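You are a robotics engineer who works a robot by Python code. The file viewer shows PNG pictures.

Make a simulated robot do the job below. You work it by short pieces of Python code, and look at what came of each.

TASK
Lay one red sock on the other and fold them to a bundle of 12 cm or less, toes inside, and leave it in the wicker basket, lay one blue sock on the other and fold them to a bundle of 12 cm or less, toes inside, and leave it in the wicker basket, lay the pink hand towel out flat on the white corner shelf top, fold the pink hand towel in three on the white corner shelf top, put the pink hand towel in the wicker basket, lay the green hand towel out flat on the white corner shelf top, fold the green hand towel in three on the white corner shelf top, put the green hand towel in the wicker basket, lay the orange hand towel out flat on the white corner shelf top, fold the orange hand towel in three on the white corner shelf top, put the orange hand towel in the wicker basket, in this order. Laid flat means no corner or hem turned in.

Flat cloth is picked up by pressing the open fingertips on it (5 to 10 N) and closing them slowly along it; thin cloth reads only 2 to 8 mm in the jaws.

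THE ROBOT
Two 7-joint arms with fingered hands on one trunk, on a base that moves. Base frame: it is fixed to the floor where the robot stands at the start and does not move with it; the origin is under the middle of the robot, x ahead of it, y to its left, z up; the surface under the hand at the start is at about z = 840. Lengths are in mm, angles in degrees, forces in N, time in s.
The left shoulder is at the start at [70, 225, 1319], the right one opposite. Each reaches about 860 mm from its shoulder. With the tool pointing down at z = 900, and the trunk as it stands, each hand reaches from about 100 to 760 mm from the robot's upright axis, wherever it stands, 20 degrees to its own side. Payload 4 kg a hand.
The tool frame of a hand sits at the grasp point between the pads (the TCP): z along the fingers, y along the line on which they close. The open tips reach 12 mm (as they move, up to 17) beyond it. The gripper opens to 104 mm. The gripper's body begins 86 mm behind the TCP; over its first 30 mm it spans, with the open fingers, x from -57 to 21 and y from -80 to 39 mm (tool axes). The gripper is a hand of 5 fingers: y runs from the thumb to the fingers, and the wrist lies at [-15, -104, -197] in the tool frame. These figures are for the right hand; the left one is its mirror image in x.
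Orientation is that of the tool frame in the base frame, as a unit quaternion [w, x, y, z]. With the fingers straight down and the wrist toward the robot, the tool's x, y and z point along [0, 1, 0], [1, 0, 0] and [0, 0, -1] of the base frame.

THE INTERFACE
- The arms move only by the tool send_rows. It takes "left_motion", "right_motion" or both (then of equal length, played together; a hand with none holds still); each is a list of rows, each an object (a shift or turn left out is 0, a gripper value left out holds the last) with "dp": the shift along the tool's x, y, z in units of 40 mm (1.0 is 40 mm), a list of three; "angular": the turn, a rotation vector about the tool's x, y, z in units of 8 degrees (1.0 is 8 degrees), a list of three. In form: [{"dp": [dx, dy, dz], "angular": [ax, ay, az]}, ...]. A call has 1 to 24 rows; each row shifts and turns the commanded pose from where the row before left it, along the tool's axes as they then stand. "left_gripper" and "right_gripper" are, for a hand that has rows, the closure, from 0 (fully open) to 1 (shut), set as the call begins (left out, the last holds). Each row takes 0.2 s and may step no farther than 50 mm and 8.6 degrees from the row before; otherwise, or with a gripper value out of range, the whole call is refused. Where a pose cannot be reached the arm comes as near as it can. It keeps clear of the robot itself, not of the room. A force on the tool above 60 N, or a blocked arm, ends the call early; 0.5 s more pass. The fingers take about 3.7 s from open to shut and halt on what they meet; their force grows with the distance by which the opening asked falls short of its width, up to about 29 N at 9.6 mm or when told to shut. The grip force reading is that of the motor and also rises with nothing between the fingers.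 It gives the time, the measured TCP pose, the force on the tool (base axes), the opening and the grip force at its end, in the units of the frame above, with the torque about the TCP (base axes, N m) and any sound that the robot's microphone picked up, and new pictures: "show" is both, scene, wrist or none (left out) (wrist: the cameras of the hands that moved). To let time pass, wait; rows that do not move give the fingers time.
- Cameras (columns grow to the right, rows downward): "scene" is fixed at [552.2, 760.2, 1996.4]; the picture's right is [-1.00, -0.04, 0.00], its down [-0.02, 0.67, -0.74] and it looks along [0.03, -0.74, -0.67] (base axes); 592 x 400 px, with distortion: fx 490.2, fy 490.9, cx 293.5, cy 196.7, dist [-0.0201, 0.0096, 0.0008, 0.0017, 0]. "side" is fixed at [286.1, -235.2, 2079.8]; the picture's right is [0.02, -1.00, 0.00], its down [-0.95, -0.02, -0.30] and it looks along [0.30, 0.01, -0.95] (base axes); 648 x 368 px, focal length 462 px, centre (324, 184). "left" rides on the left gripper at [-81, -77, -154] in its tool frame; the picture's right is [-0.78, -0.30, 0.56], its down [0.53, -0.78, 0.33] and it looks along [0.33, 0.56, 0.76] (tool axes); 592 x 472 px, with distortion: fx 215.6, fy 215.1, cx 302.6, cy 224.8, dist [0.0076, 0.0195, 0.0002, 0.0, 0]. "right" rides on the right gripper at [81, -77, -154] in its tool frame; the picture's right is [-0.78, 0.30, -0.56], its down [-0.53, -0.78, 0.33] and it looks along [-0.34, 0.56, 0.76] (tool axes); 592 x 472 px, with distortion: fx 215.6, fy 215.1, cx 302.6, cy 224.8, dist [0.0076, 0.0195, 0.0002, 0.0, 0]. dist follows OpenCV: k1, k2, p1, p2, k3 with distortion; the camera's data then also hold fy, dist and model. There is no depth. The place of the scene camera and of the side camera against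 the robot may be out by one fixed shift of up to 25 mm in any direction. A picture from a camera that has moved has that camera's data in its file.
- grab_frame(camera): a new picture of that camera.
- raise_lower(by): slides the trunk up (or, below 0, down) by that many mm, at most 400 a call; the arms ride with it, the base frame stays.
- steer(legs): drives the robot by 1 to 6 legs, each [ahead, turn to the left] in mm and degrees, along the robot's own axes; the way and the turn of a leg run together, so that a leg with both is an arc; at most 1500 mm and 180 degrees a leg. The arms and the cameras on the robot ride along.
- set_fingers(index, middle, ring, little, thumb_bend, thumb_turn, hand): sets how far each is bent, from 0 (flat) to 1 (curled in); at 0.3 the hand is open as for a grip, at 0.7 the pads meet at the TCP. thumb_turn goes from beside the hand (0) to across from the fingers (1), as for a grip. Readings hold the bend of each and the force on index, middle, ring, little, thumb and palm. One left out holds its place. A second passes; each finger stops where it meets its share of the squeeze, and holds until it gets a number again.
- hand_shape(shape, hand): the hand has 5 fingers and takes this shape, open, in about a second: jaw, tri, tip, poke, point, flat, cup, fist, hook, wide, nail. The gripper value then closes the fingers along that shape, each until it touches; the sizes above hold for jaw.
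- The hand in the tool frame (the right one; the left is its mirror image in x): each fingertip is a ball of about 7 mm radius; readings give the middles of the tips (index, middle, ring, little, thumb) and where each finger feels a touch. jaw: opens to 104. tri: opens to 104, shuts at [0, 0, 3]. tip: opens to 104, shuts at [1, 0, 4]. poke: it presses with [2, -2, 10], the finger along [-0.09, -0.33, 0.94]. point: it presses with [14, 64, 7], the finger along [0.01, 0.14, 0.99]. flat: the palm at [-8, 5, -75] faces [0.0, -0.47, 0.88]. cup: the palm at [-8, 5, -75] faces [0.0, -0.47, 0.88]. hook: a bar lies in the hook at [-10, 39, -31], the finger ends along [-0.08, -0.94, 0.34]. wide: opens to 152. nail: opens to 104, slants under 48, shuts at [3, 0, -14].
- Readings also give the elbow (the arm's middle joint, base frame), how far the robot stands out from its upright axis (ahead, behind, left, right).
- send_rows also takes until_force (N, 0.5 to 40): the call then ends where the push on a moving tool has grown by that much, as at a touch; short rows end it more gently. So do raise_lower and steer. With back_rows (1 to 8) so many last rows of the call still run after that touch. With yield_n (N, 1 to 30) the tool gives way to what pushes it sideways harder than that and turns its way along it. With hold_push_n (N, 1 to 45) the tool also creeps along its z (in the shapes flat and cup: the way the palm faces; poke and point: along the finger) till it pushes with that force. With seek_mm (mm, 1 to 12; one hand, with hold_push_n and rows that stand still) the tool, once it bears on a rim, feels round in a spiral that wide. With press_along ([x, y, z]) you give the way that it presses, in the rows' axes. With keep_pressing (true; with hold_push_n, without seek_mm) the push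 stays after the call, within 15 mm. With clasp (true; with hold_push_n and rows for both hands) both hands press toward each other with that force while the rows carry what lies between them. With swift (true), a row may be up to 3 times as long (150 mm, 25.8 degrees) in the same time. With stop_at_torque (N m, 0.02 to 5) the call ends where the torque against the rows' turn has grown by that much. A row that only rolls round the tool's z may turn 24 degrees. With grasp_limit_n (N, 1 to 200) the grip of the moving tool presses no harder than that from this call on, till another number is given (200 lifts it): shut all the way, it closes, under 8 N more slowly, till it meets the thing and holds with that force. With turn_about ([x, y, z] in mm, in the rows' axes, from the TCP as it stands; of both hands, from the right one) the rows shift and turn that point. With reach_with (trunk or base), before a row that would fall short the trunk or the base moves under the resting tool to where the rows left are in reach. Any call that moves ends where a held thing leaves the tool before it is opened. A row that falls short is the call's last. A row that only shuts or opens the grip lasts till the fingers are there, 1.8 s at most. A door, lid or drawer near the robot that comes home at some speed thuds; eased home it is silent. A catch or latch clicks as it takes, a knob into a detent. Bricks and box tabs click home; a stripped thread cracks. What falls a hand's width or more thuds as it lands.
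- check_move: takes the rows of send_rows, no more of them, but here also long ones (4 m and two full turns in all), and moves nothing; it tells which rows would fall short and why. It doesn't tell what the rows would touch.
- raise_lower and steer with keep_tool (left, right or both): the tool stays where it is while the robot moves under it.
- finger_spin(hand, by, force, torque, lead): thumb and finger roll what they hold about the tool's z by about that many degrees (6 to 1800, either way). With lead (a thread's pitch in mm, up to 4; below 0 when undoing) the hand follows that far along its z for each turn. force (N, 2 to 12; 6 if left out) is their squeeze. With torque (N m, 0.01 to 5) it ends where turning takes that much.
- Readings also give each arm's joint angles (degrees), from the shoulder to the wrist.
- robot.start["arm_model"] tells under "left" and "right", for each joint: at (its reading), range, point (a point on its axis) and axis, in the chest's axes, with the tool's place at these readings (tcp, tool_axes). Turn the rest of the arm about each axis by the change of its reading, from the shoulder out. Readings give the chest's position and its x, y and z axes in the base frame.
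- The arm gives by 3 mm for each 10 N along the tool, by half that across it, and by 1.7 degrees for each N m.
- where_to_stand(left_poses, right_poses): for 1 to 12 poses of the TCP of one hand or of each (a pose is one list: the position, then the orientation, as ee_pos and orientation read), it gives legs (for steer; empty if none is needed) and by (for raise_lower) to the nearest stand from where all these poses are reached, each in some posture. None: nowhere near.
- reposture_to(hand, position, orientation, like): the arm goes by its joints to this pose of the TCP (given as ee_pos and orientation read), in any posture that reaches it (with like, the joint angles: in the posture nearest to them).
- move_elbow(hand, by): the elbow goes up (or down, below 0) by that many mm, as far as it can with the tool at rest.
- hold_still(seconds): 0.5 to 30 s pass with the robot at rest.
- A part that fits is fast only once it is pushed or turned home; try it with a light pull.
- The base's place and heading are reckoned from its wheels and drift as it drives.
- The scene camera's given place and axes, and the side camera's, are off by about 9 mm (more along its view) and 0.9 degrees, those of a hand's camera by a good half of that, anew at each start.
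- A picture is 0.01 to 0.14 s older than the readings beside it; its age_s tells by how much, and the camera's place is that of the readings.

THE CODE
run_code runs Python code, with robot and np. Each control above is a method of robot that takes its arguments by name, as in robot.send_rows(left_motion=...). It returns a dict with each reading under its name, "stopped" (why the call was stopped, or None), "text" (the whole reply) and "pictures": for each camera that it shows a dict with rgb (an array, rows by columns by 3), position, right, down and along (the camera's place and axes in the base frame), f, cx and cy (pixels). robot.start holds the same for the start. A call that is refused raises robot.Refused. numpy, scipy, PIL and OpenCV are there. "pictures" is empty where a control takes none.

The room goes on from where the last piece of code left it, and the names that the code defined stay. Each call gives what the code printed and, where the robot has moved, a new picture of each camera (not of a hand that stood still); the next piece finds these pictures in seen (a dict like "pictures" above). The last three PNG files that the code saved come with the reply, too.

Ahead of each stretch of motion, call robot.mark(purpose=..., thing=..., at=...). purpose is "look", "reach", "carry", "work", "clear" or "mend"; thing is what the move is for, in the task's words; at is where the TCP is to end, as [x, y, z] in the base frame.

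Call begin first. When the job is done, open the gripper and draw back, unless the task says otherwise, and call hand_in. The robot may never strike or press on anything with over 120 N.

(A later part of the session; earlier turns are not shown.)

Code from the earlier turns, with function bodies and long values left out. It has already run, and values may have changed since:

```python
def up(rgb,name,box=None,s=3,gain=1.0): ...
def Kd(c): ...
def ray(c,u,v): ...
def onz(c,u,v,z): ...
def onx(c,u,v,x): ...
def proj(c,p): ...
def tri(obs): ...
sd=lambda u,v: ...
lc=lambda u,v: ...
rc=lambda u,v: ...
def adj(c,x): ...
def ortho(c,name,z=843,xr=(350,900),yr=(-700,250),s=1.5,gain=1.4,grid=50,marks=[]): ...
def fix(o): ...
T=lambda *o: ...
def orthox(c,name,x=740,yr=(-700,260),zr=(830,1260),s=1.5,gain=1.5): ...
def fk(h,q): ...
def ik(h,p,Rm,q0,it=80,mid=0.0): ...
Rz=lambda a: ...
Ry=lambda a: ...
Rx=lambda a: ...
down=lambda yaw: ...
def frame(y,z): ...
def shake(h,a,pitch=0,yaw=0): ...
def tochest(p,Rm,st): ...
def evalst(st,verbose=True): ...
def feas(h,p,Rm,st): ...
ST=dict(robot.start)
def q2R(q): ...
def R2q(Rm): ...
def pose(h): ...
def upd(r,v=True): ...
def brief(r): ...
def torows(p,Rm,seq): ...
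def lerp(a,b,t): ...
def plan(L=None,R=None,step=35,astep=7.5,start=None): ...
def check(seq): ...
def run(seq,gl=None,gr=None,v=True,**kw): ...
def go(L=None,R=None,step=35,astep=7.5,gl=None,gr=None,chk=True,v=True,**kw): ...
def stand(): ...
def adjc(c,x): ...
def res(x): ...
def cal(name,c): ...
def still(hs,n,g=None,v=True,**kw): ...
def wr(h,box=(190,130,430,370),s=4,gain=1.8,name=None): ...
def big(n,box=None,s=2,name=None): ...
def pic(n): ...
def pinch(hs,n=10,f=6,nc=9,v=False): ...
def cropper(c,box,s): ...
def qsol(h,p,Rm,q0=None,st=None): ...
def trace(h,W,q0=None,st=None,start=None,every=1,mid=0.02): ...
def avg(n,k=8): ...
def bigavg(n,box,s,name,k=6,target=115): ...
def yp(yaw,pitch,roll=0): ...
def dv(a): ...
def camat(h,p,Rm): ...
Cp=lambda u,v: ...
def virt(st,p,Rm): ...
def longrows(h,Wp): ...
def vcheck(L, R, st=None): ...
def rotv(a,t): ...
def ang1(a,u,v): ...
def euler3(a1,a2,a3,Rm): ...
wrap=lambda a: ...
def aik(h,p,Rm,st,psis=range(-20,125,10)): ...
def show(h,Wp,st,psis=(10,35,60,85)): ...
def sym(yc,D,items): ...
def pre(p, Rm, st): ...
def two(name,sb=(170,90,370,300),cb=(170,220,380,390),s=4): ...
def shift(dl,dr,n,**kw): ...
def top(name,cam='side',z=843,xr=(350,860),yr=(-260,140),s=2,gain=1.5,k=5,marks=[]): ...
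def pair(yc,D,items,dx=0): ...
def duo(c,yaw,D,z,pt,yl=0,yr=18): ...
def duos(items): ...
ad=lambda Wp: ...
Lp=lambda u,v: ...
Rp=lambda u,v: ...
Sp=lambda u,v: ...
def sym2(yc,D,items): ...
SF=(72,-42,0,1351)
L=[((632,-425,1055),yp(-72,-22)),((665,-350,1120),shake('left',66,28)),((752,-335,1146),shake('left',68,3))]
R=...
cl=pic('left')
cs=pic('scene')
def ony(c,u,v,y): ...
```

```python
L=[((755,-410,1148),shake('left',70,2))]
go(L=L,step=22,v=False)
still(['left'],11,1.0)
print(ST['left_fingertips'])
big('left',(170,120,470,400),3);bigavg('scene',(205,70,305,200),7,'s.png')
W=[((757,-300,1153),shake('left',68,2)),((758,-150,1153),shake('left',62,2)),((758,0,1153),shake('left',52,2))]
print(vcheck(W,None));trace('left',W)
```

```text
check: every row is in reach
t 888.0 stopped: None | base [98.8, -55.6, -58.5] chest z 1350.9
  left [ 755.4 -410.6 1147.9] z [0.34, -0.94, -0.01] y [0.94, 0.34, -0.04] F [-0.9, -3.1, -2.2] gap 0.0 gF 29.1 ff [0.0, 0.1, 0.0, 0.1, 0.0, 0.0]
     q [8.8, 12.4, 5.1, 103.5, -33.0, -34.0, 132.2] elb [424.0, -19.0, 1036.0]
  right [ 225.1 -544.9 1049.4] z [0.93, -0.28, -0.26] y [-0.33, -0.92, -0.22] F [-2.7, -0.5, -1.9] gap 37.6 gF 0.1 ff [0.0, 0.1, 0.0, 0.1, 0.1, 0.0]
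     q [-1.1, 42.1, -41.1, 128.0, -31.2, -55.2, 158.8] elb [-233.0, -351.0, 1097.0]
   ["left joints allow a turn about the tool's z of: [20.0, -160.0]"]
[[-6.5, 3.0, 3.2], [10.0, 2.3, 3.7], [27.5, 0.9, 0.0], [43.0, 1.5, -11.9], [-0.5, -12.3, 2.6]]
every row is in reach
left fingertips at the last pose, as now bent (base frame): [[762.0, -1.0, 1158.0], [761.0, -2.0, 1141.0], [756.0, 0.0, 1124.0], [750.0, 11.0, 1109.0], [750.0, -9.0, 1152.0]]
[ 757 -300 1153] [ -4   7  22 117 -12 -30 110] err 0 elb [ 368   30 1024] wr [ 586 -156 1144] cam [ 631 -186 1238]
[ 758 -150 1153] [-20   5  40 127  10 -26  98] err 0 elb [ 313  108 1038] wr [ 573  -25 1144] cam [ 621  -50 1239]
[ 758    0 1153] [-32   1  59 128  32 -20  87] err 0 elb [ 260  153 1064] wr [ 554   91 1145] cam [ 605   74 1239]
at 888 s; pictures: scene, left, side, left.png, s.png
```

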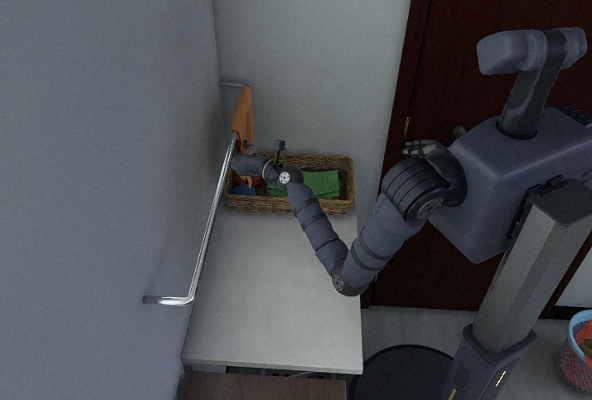

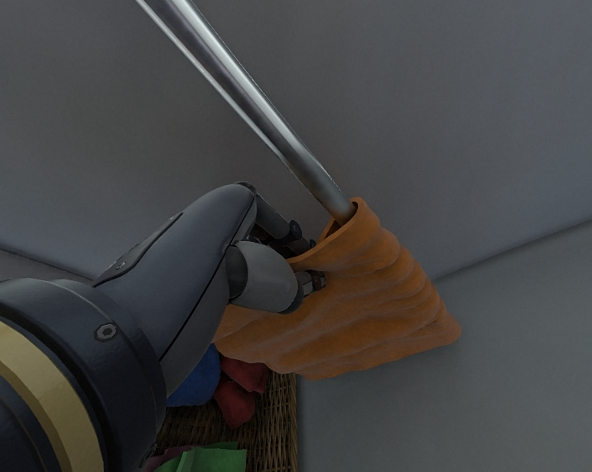

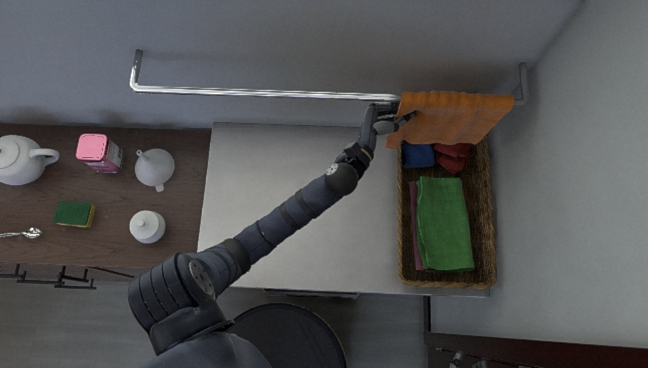

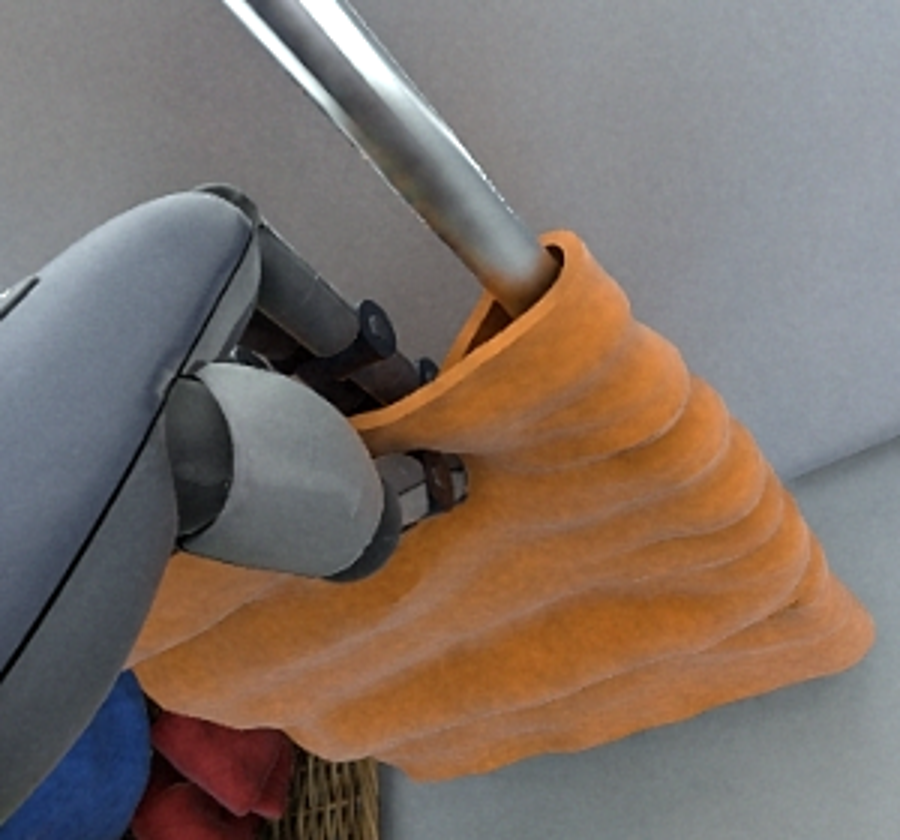

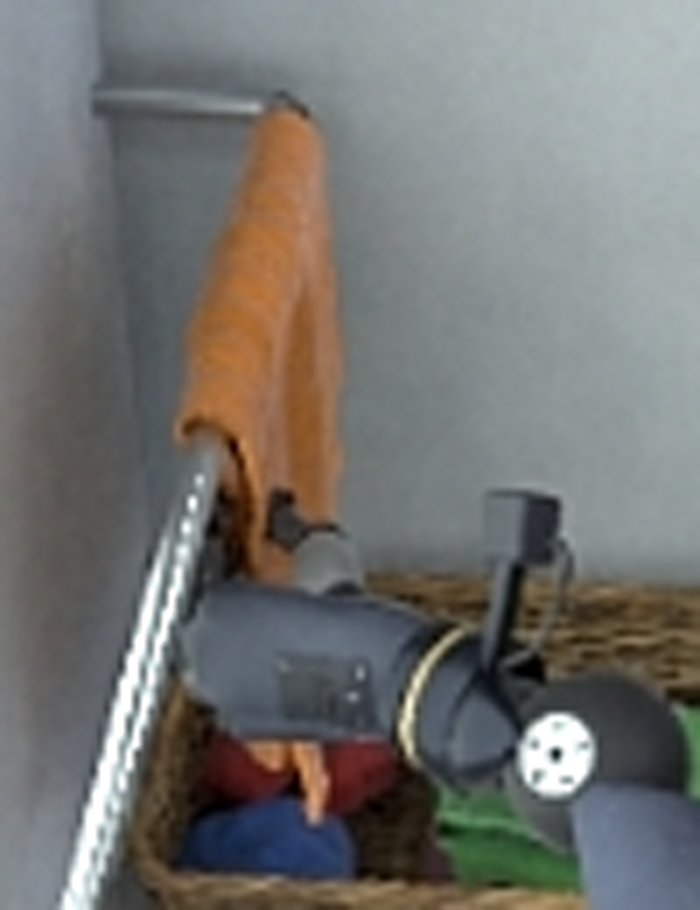

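```python
robot.mark(purpose='carry',thing='orange hand towel',at=[757,0,1153])
go(L=[((757,-300,1154),shake('left',68,2))],step=16)
big('left',(170,120,470,400),3);bigavg('scene',(195,70,305,230),6,'s.png');bigavg('side',(305,70,545,190),4,'t.png')
```

```text
check: every row is in reach
t 890.0 stopped: None | base [98.8, -55.6, -58.5] chest z 1351.4
  left [ 756.6 -299.2 1153.8] z [0.38, -0.93, -0.01] y [0.93, 0.38, -0.03] F [-0.2, -1.9, -2.8] gap 0.0 gF 28.6 ff [0.0, 0.0, 0.0, 0.1, 0.0, 0.0]
     q [-7.7, 19.4, 14.3, 117.3, -25.1, -33.8, 134.1] elb [412.0, 81.0, 1042.0]
  right [ 225.  -544.7 1049.6] z [0.93, -0.28, -0.26] y [-0.33, -0.92, -0.22] F [-2.5, -0.1, -1.8] gap 37.6 gF 0.1 ff [0.0, 0.0, 0.0, 0.0, 0.1, 0.1]
     q [-1.1, 42.1, -41.1, 127.9, -31.2, -55.1, 158.9] elb [-233.0, -351.0, 1097.0]
   ["left joints allow a turn about the tool's z of: [310.0, -130.0]"]
at 891 s; pictures: scene, left, side, left.png, s.png, t.png
```

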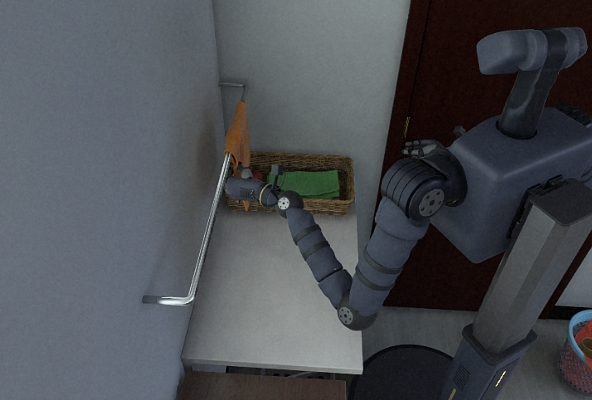

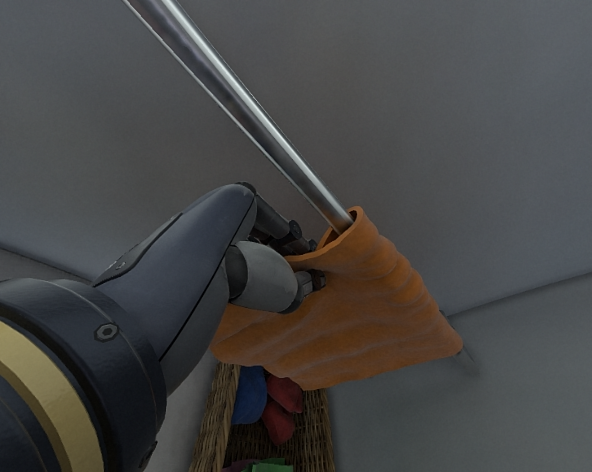

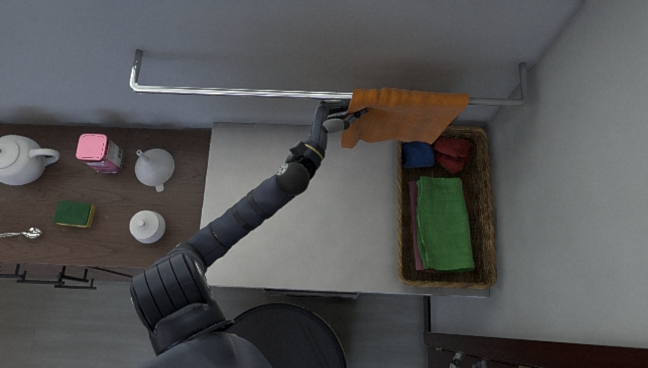

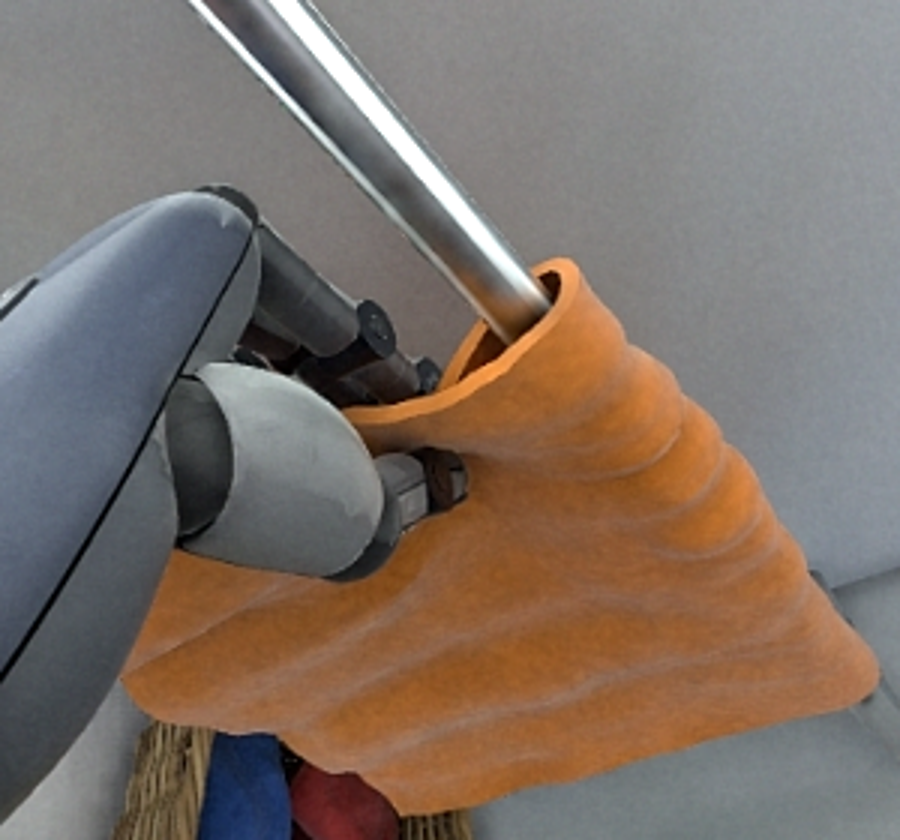

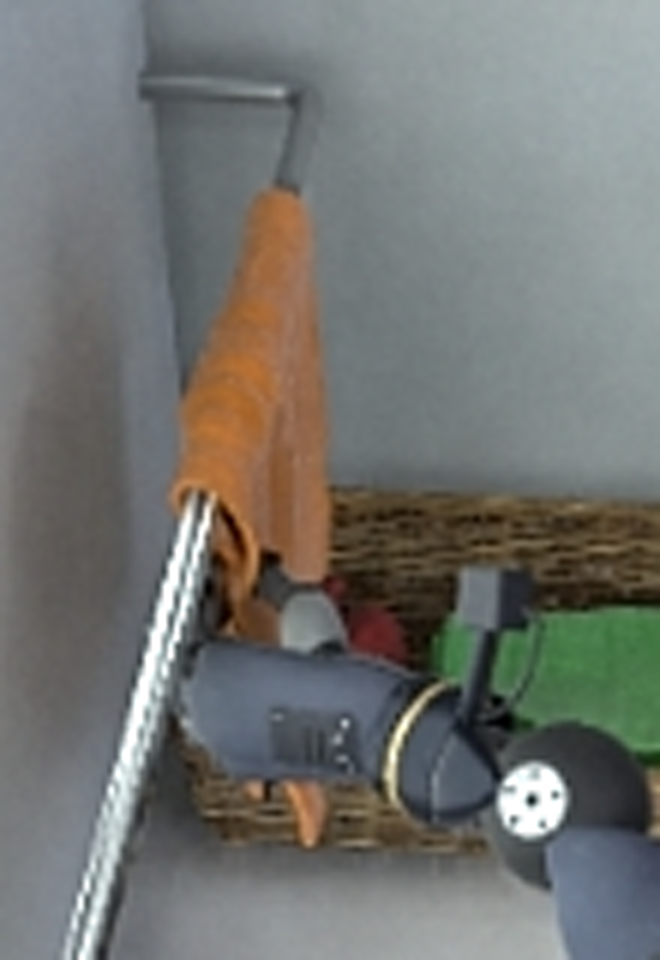

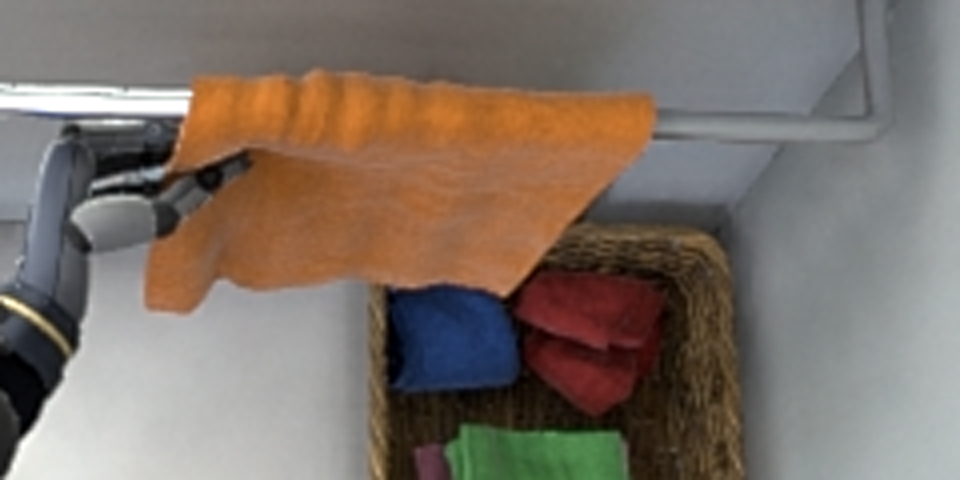

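```python
W=[((757,-150,1152),shake('left',63,2)),((757,5,1150),shake('left',58,2))]
print(vcheck(W,None))
go(L=W,step=[24,20])
big('left',(170,120,470,400),3);bigavg('scene',(175,120,305,320),5,'s.png');bigavg('side',(175,70,415,190),4,'t.png')
```

```text
every row is in reach
left fingertips at the last pose, as now bent (base frame): [[762.0, 3.0, 1157.0], [761.0, 2.0, 1140.0], [756.0, 5.0, 1122.0], [751.0, 16.0, 1107.0], [749.0, -4.0, 1150.0]]
check: every row is in reach
t 894.6 stopped: None | base [98.8, -55.6, -58.5] chest z 1351.3
  left [ 757.     4.9 1150.6] z [0.53, -0.84, -0.02] y [0.84, 0.53, -0.03] F [1.1, -2.5, -2.8] gap 0.0 gF 29.0 ff [0.0, 0.0, 0.0, 0.1, 0.1, 0.0]
     q [-49.6, 13.3, 52.3, 124.1, -8.2, -9.0, 142.7] elb [282.0, 249.0, 1136.0]
  right [ 225.2 -545.1 1049.3] z [0.92, -0.27, -0.26] y [-0.34, -0.92, -0.22] F [-2.7, -1.3, -2.4] gap 37.6 gF 0.1 ff [0.0, 0.1, 0.0, 0.0, 0.0, 0.1]
     q [-1.1, 42.1, -41.1, 127.9, -31.2, -55.1, 158.9] elb [-233.0, -351.0, 1097.0]
   ["left joints allow a turn about the tool's z of: [360.0, -180.0]"]
at 896 s; pictures: scene, left, side, left.png, s.png, t.png
```

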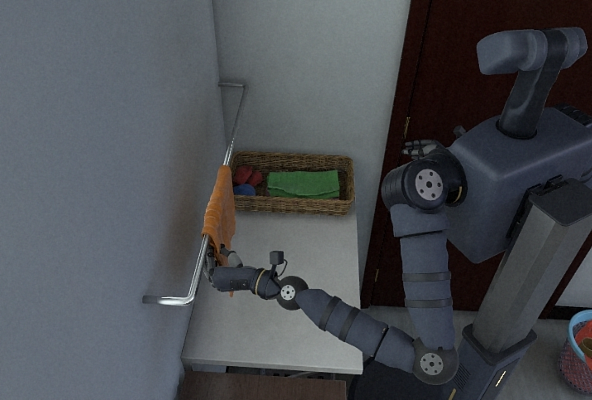

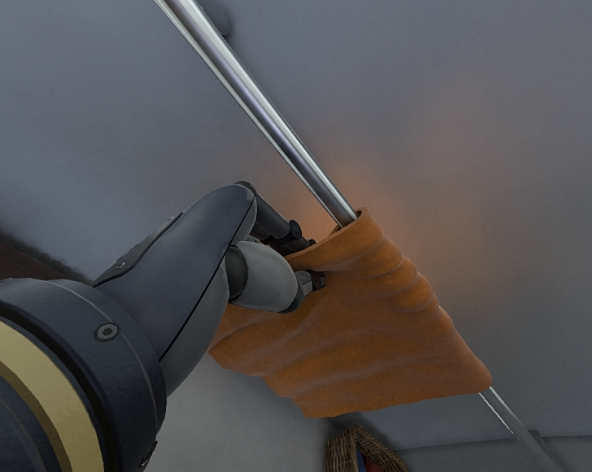

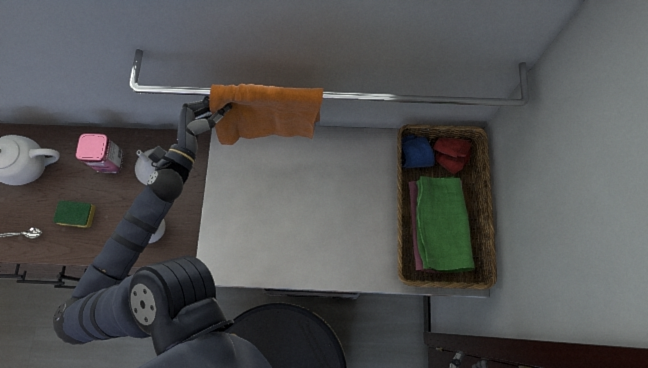

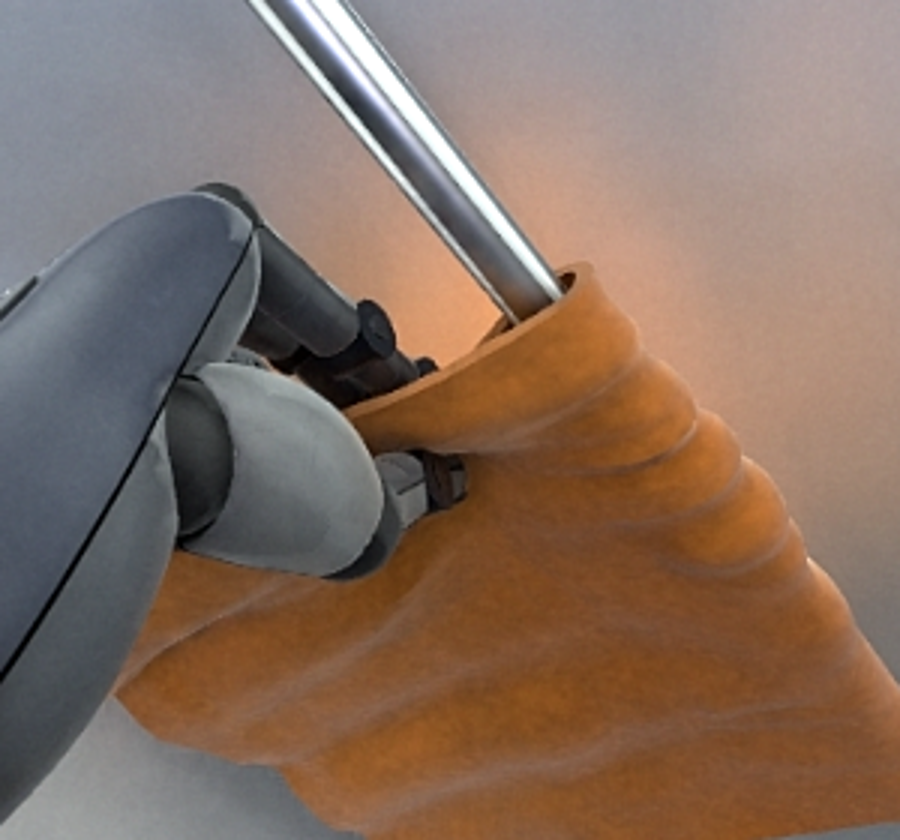

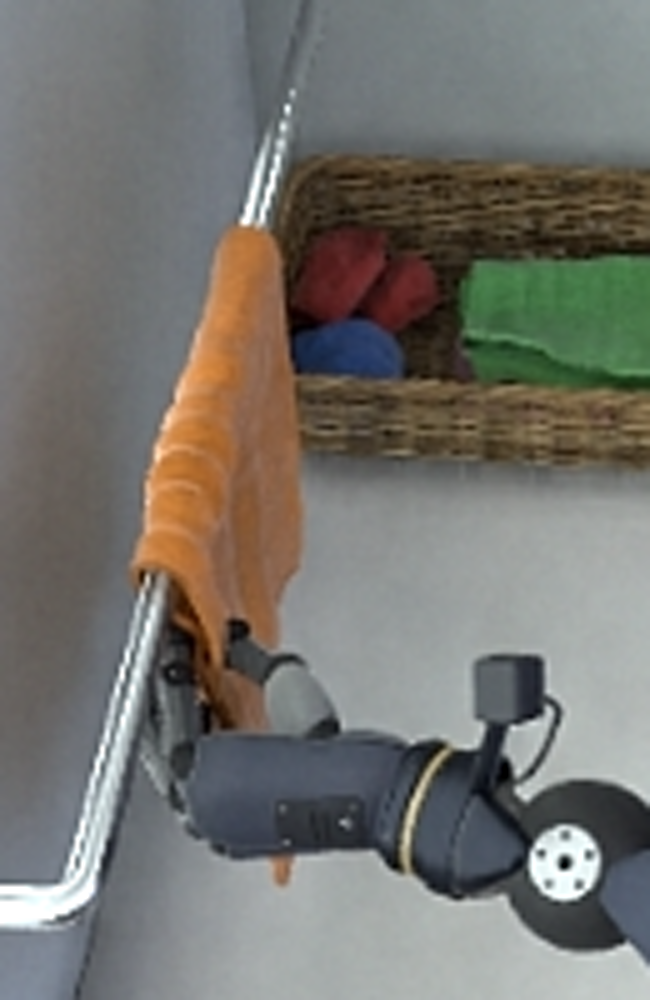

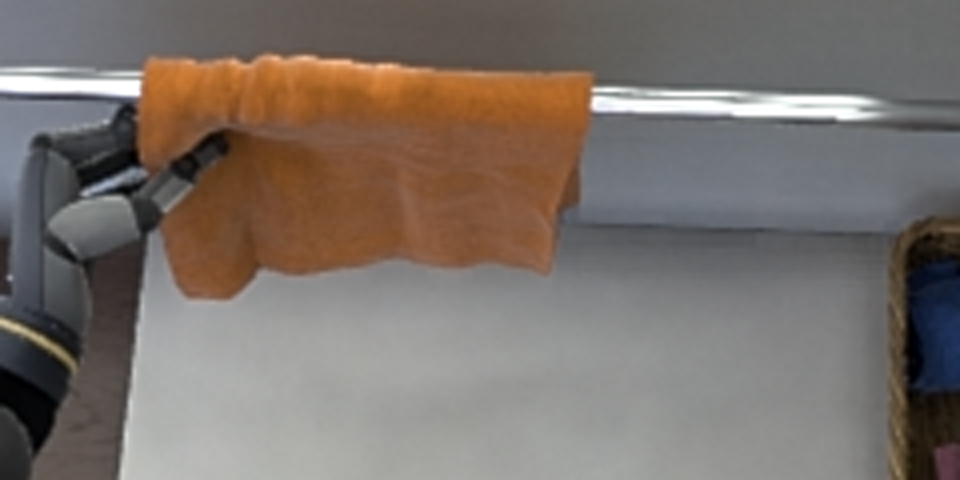

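```python
robot.mark(purpose='clear',thing='orange hand towel',at=[690,100,1050])
still(['left'],6,.55,v=False)
W=[((742,62,1142),shake('left',58,4)),((690,100,1050),shake('left',56,12))]
print(vcheck(W,None));trace('left',W)
go(L=W,step=[20,28],v=True)
robot.mark(purpose='reach',thing='orange hand towel',at=[555,-190,1050])
r=upd(robot.steer(legs=[[-35,60]],keep_tool='left'))
print(r['text'][:600])
big('left',None,2);big('right',None,2);bigavg('side',(175,70,415,190),4,'t.png')
```

```text
every row is in reach
left fingertips at the last pose, as now bent (base frame): [[720.0, 114.0, 1050.0], [715.0, 113.0, 1033.0], [711.0, 116.0, 1018.0], [702.0, 128.0, 1003.0], [667.0, 80.0, 1055.0]]
[ 742   62 1142] [-58  11  57 121  32   0 109] err 0 elb [ 255  271 1172] wr [ 549  174 1140] cam [ 601  152 1233]
[ 690  100 1050] [-64   6  47 115  37  10 104] err 9 elb [ 220  274 1196] wr [ 495  205 1076] cam [ 560  185 1160]
check: every row is in reach
t 900.6 stopped: None | base [98.8, -55.6, -58.5] chest z 1351.9
  left [ 690.4   99.8 1049.9] z [0.54, -0.83, -0.11] y [0.81, 0.56, -0.17] F [0.6, -1.2, -3.6] gap 46.2 gF 0.0 ff [0.0, 0.1, 0.1, 0.0, 0.0, 0.0]
     q [-59.8, 2.3, 51.0, 113.8, -9.6, 8.9, 147.5] elb [205.0, 254.0, 1176.0]
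  right [ 224.9 -544.9 1049.5] z [0.93, -0.28, -0.26] y [-0.33, -0.92, -0.22] F [-2.8, -1.5, -3.6] gap 37.6 gF 0.0 ff [0.1, 0.0, 0.1, 0.0, 0.0, 0.0]
     q [-1.2, 42.0, -41.1, 127.8, -31.3, -55.1, 159.0] elb [-233.0, -351.0, 1098.0]
   ["left joints allow a turn about the tool's z of: [340.0, -10.0]"]
t 909.8 stopped: None | base [68.7, -38.9, 1.6] chest z 1350.9
  left [ 691.    99.3 1049.5] z [0.55, -0.83, -0.11] y [0.81, 0.56, -0.17] F [3.8, -0.2, -1.8] gap 46.2 gF 0.1 ff [0.1, 0.0, 0.1, 0.0, 0.0, 0.1]
     q [15.8, 31.8, -33.9, 96.5, -4.8, -17.2, 134.8] elb [223.0, 353.0, 1080.0]
  right [ 555.8 -174.  1049.4] z [0.7, 0.66, -0.26] y [0.62, -0.75, -0.22] F [0.6, -1.5, -2.9] gap 37.6 gF 0.1 ff [0.0, 0.0, 0.0, 0.0, 0.0, 0.0]
     q [-1.1, 42.1, -41.1, 128.0, -31.2, -55.2, 158.9] elb [159.0, -474.0, 1097.0]
time_s: 909.8
left_ee_pos: [691.0, 99.3, 1049.5]
left_orientation: [0.557, 0.296, 0.684, -0.366]
left_contact_force: [3.8, -0.2, -1.8]
left_ft_torque: [0.14, -0.34, -0.24]
left_finger_gap: 46.2
left_gripper_force: 0.1
left_shape: jaw
left_bend: [0.52, 0.52, 0.52, 0.52, 0.54, 1.0]
left_finger forces: [0.1, 0.0, 0.1, 0.0, 0.0, 0.1]
left_fingertips: [[-5.9, 30.9, 4.3], [10.4, 29.5, 4.6], [26.9, 31.0, 0.6], [43.2, 33.0, -11.6], [0.0, -31.4, 3.1]]
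left_joint angles: [15.8, 31.8, -33.9, 96.5, -4.8, -17.2, 134.8]
left_elbow: [223.0, 353.0, 1080.0]
right_ee_pos: [555.8, -174.0, 1049.4]
right_orientati
at 910 s; pictures: scene, right, left, side, left.png, right.png, t.png
```

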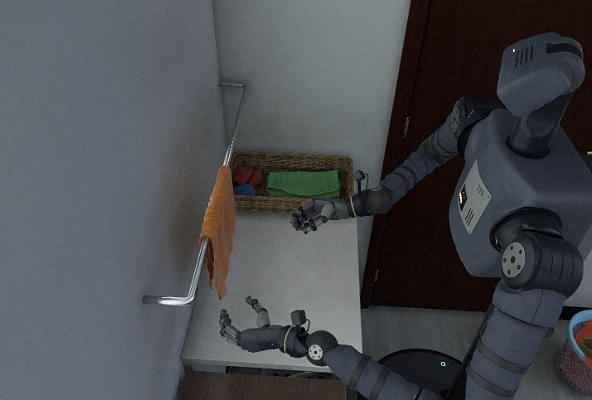

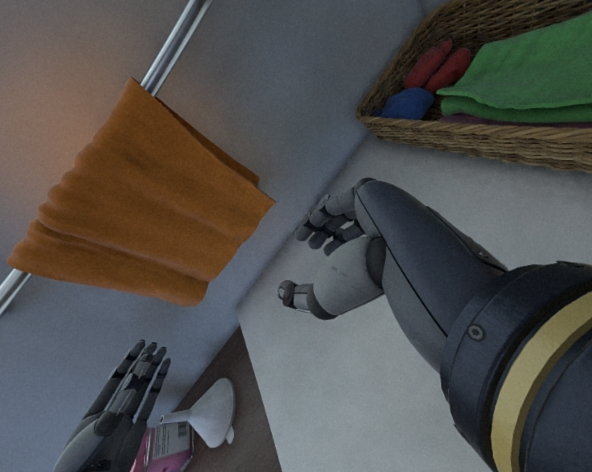

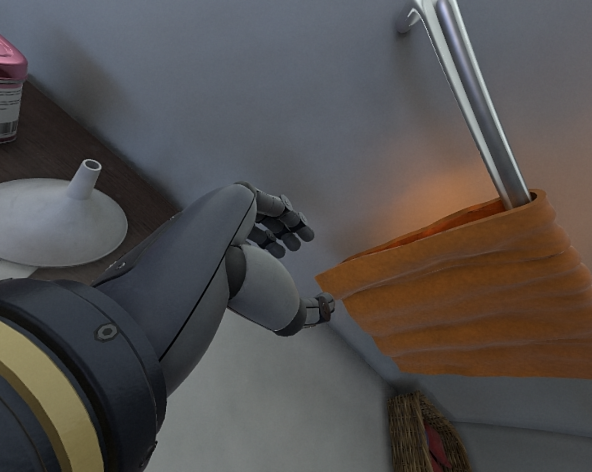

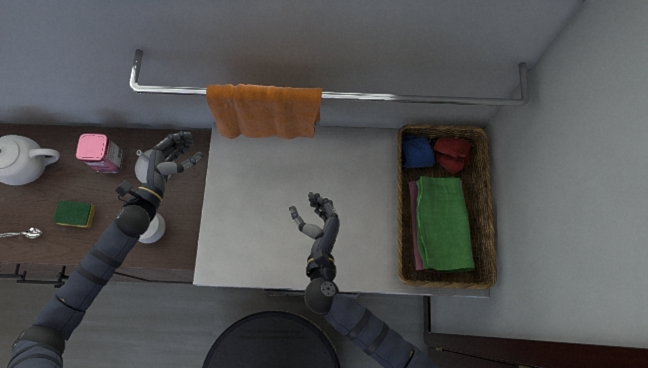

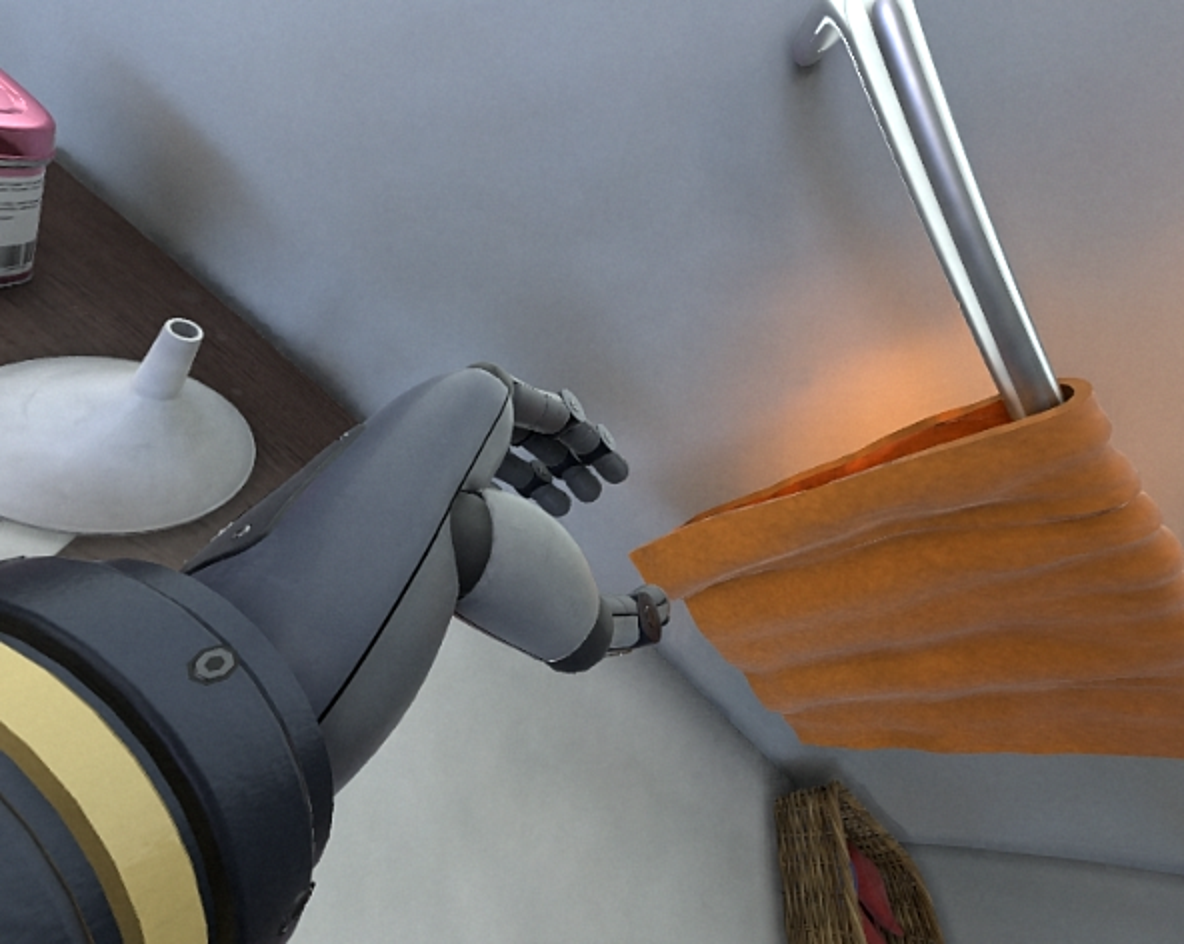

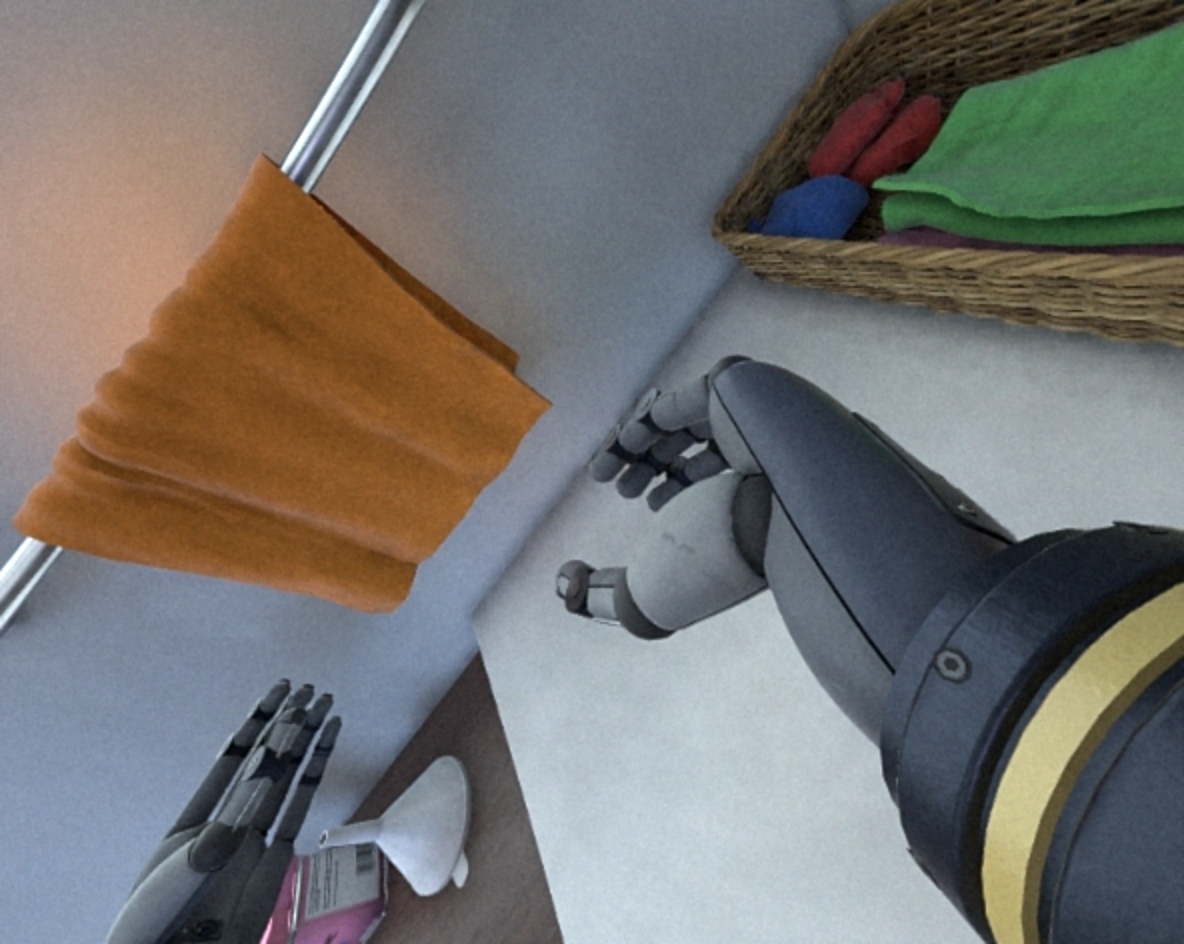

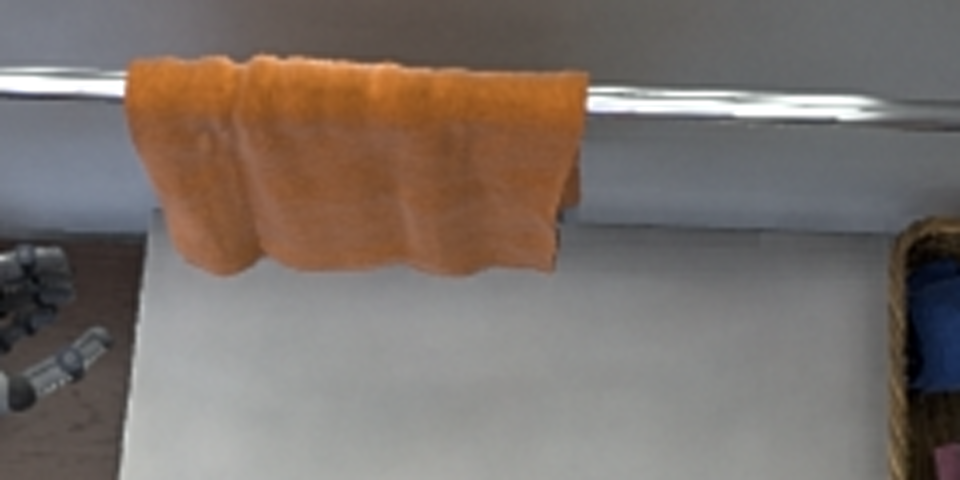

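```python
bigavg('left',(300,180,460,390),4,'l.png');bigavg('right',(150,130,300,320),5,'r.png');bigavg('scene',(190,200,250,310),8,'s.png')
cl=pic('left');cr=pic('right');cs=pic('scene');ct=pic('side')
print('FL',tri([(cl,315,277),(cr,192,306)]),tri([(cl,315,277),(cs,220,299)]))
print('FR',tri([(cl,401,371),(cr,276,202)]),tri([(ct,175+553/4,70+270/4),(cr,276,202)]))
print('BR',tri([(ct,175+579/4,70+206/4),(cr,259,181)]))
```

```text
FL (array([ 741.6,   46.9, 1004.3]), [1.7, 1.7]) (array([ 746.6,   40.6, 1003.4]), [3.0, 3.0])
FR (array([ 745.5, -186.6,  991.9]), [3.7, 3.7]) (array([ 744.3, -192.6,  988.7]), [6.4, 6.4])
BR (array([ 774.2, -206.4, 1022.2]), [9.1, 9.1])
at 910 s; pictures: l.png, r.png, s.png
```

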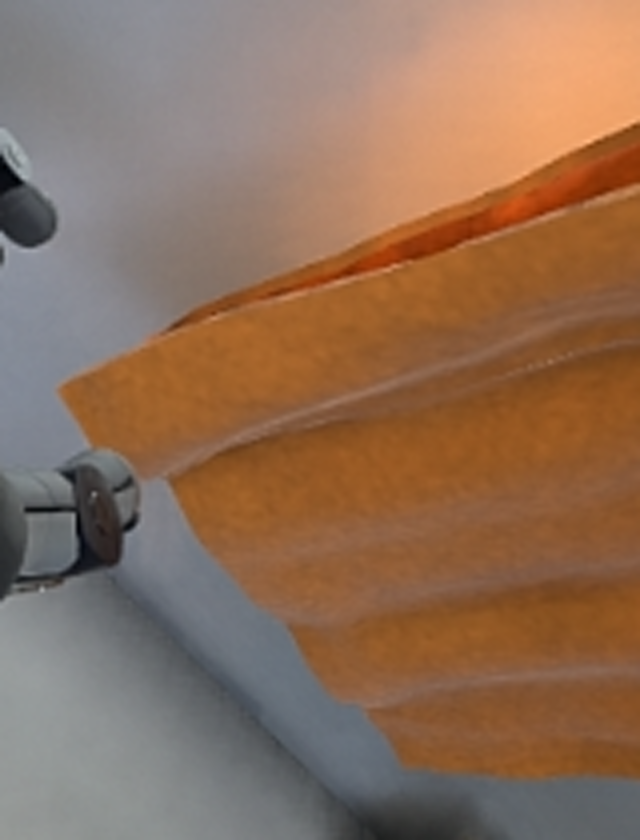

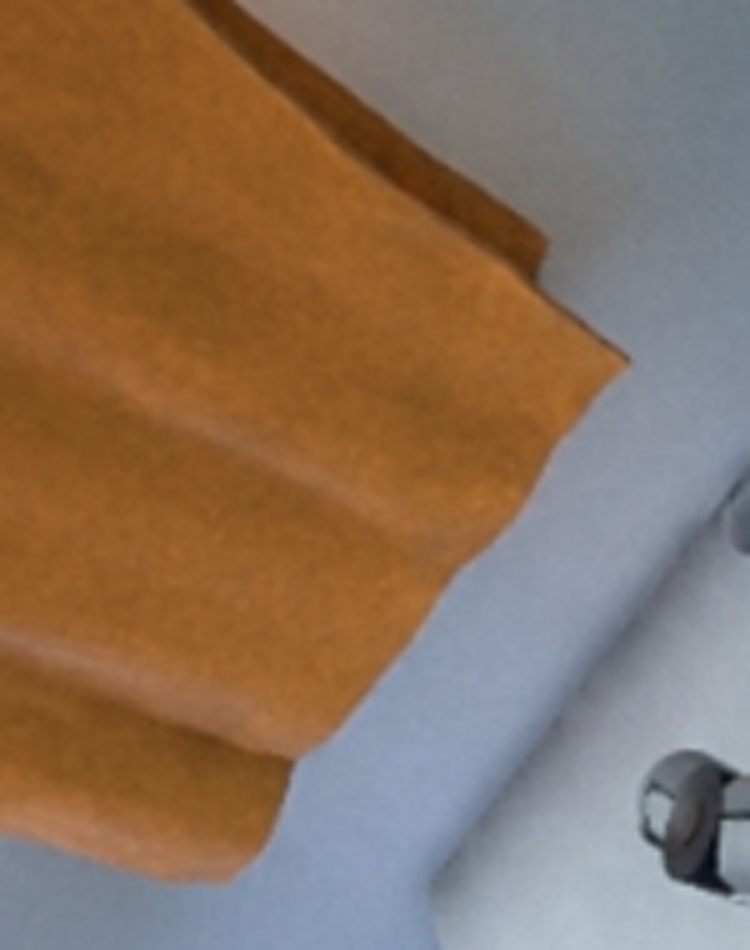

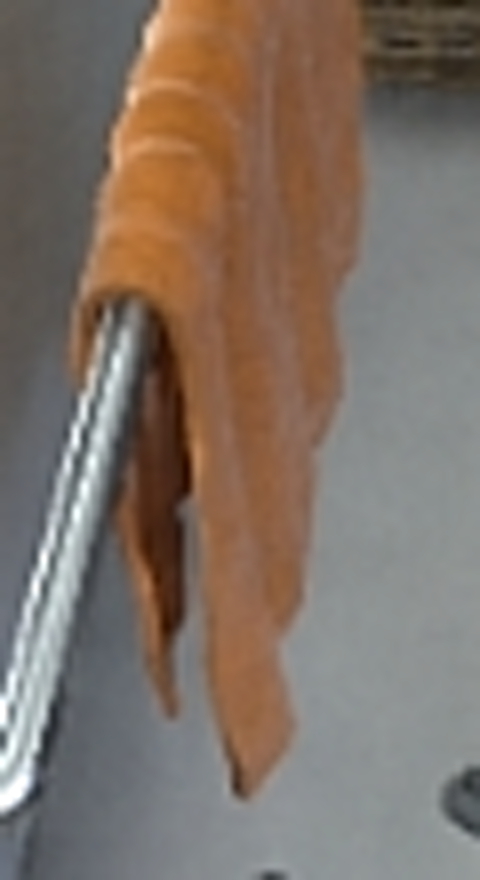

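```python
for y in (50,40,30,20,10,0):
    p=ony(cs,211.5,289.6,y);print(np.round(p),(proj(cl,p)[0]-[300,180])*4,(proj(cr,p)[0]-[150,130])*5)
print('front edge')
for (u,v) in [(190+240/8,200+797/8),(190+208/8,200+660/8),(190+198/8,200+520/8),(190+188/8,200+400/8)]:
    print([ (np.round(ony(cs,u,v,y)).tolist(),np.round((proj(cl,ony(cs,u,v,y))[0]-[300,180])*4).tolist()) for y in (45,35,25)])
top('a.png',cam='right',xr=(340,860),yr=(-700,-330),z=921,gain=2.6)
print('FR',tri([(cl,300+405/4,180+768/4),(cr,150+631/5,130+361/5)]))
for x in (735,745,755,765,775): print(x,np.round(onx(cr,150+631/5,130+361/5,x)),np.round(onx(cr,150+547/5,130+241/5,x+15)),np.round(onx(ct,175+553/4,70+270/4,x)),np.round(onx(ct,175+579/4,70+206/4,x+15)))
```

```text
[ 760.   50. 1058.] [206.4 278.8] [ 34.7 817.2]
[ 763.   40. 1045.] [186.1 311.5] [ 95.8 796.1]
[ 766.   30. 1031.] [167.8 341.2] [153.2 776.4]
[ 769.   20. 1017.] [151.1 368.2] [207.2 757.8]
[ 772.   10. 1004.] [135.8 393. ] [258.2 740.3]
[775.   0. 990.] [121.7 415.7] [306.5 723.8]
front edge
[([744.0, 45.0, 1012.0], [81.0, 380.0]), ([747.0, 35.0, 998.0], [66.0, 408.0]), ([750.0, 25.0, 984.0], [53.0, 433.0])]
[([747.0, 45.0, 1080.0], [286.0, 291.0]), ([750.0, 35.0, 1067.0], [261.0, 326.0]), ([753.0, 25.0, 1053.0], [239.0, 357.0])]
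[([744.0, 45.0, 1144.0], [552.0, 196.0]), ([747.0, 35.0, 1132.0], [511.0, 241.0]), ([750.0, 25.0, 1120.0], [474.0, 281.0])]
[([741.0, 45.0, 1195.0], [860.0, 87.0]), ([744.0, 35.0, 1184.0], [792.0, 146.0]), ([747.0, 25.0, 1172.0], [733.0, 197.0])]
FR (array([ 744.2, -186.7,  992.1]), [3.7, 3.7])
735 [ 735. -187.  993.] [ 750. -203. 1035.] [ 735. -200. 1012.] [ 750. -217. 1075.]
745 [ 745. -186.  987.] [ 760. -202. 1031.] [ 745. -199.  989.] [ 760. -216. 1054.]
755 [ 755. -185.  981.] [ 770. -202. 1026.] [ 755. -198.  965.] [ 770. -216. 1032.]
765 [ 765. -184.  975.] [ 780. -201. 1022.] [ 765. -197.  942.] [ 780. -215. 1011.]
775 [ 775. -183.  969.] [ 790. -201. 1017.] [ 775. -196.  919.] [ 790. -215.  990.]
at 910 s; pictures: a.png
```

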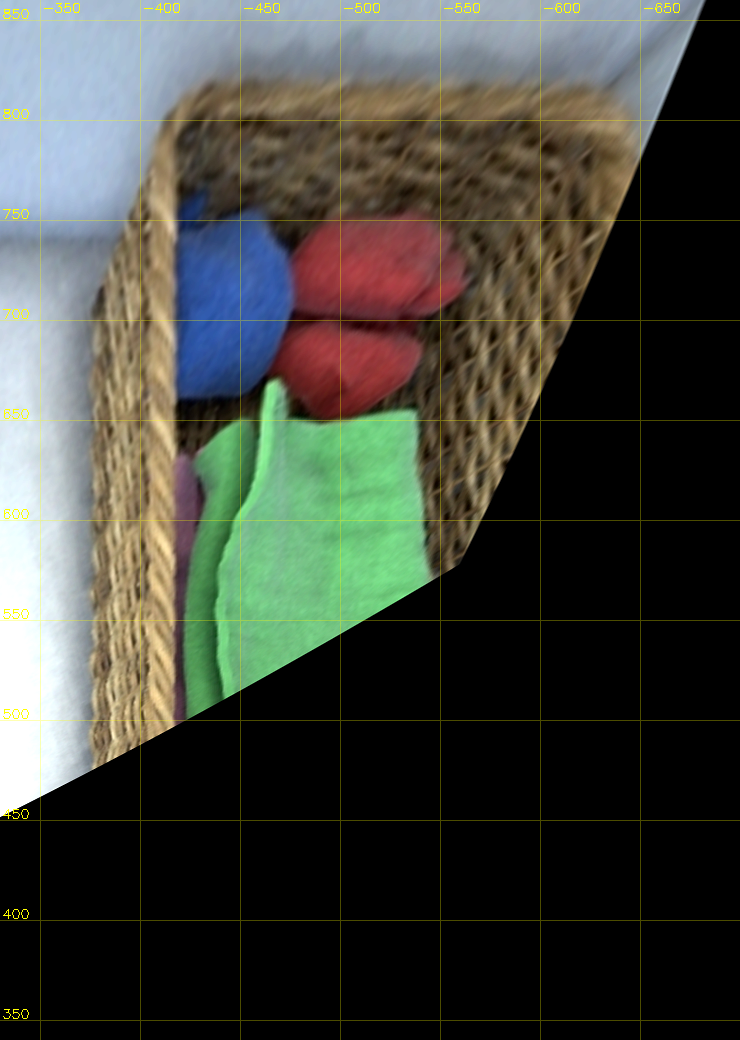

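```python
robot.mark(purpose='reach',thing='orange hand towel',at=[734,-165,1008])
L=[((710,92,1035),shake('left',57,10)),((732,78,1021),shake('left',58,8))]
R=[((660,-222,1022),shake('right',52,12)),((734,-222,1008),shake('right',58,8))]
print(vcheck(L,R));trace('right',R)
go(L=L,R=R,step=[30,20],gl=.62,gr=.62)
bigavg('left',(250,170,430,380),4,'l.png');bigavg('right',(160,140,340,340),4,'r.png');bigavg('scene',(190,190,270,330),6,'s.png')
```

```text
every row is in reach
left fingertips at the last pose, as now bent (base frame): [[761.0, 91.0, 1023.0], [758.0, 91.0, 1006.0], [755.0, 94.0, 990.0], [747.0, 106.0, 975.0], [707.0, 59.0, 1024.0]]
right fingertips at the last pose, as now bent (base frame): [[759.0, -232.0, 1011.0], [757.0, -233.0, 994.0], [753.0, -236.0, 977.0], [746.0, -248.0, 963.0], [712.0, -205.0, 1011.0]]
[ 660 -222 1022] [ -1  30 -17 101   2 -14 120] err 0 elb [ 166 -419 1061] wr [ 458 -313 1050] cam [ 525 -296 1134]
[ 734 -222 1008] [ 18  33 -32  78  31   2 100] err 0 elb [ 253 -431 1088] wr [ 541 -334 1020] cam [ 600 -312 1109]
check: every row is in reach
t 912.4 stopped: None | base [68.7, -38.9, 1.6] chest z 1350.6
  left [ 732.2   78.9 1020.4] z [0.52, -0.85, -0.07] y [0.84, 0.53, -0.12] F [4.0, -0.1, -1.8] gap 38.8 gF 0.0 ff [0.1, 0.1, 0.0, 0.0, 0.0, 0.0]
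     q [20.7, 23.2, -33.8, 80.1, -8.3, -5.1, 131.9] elb [254.0, 310.0, 1069.0]
  right [ 733.6 -222.2 1007.8] z [0.53, 0.85, -0.08] y [0.84, -0.53, -0.12] F [-0.5, -1.4, -2.9] gap 37.6 gF 0.0 ff [0.0, 0.0, 0.0, 0.0, 0.1, 0.0]
     q [17.5, 31.8, -30.0, 78.8, -16.5, 1.4, 145.4] elb [250.0, -426.0, 1083.0]
   ["left joints allow a turn about the tool's z of: [80.0, -150.0]", "right joints allow a turn about the tool's z of: [50.0, -70.0]"]
at 912 s; pictures: scene, right, left, side, l.png, r.png, s.png
```

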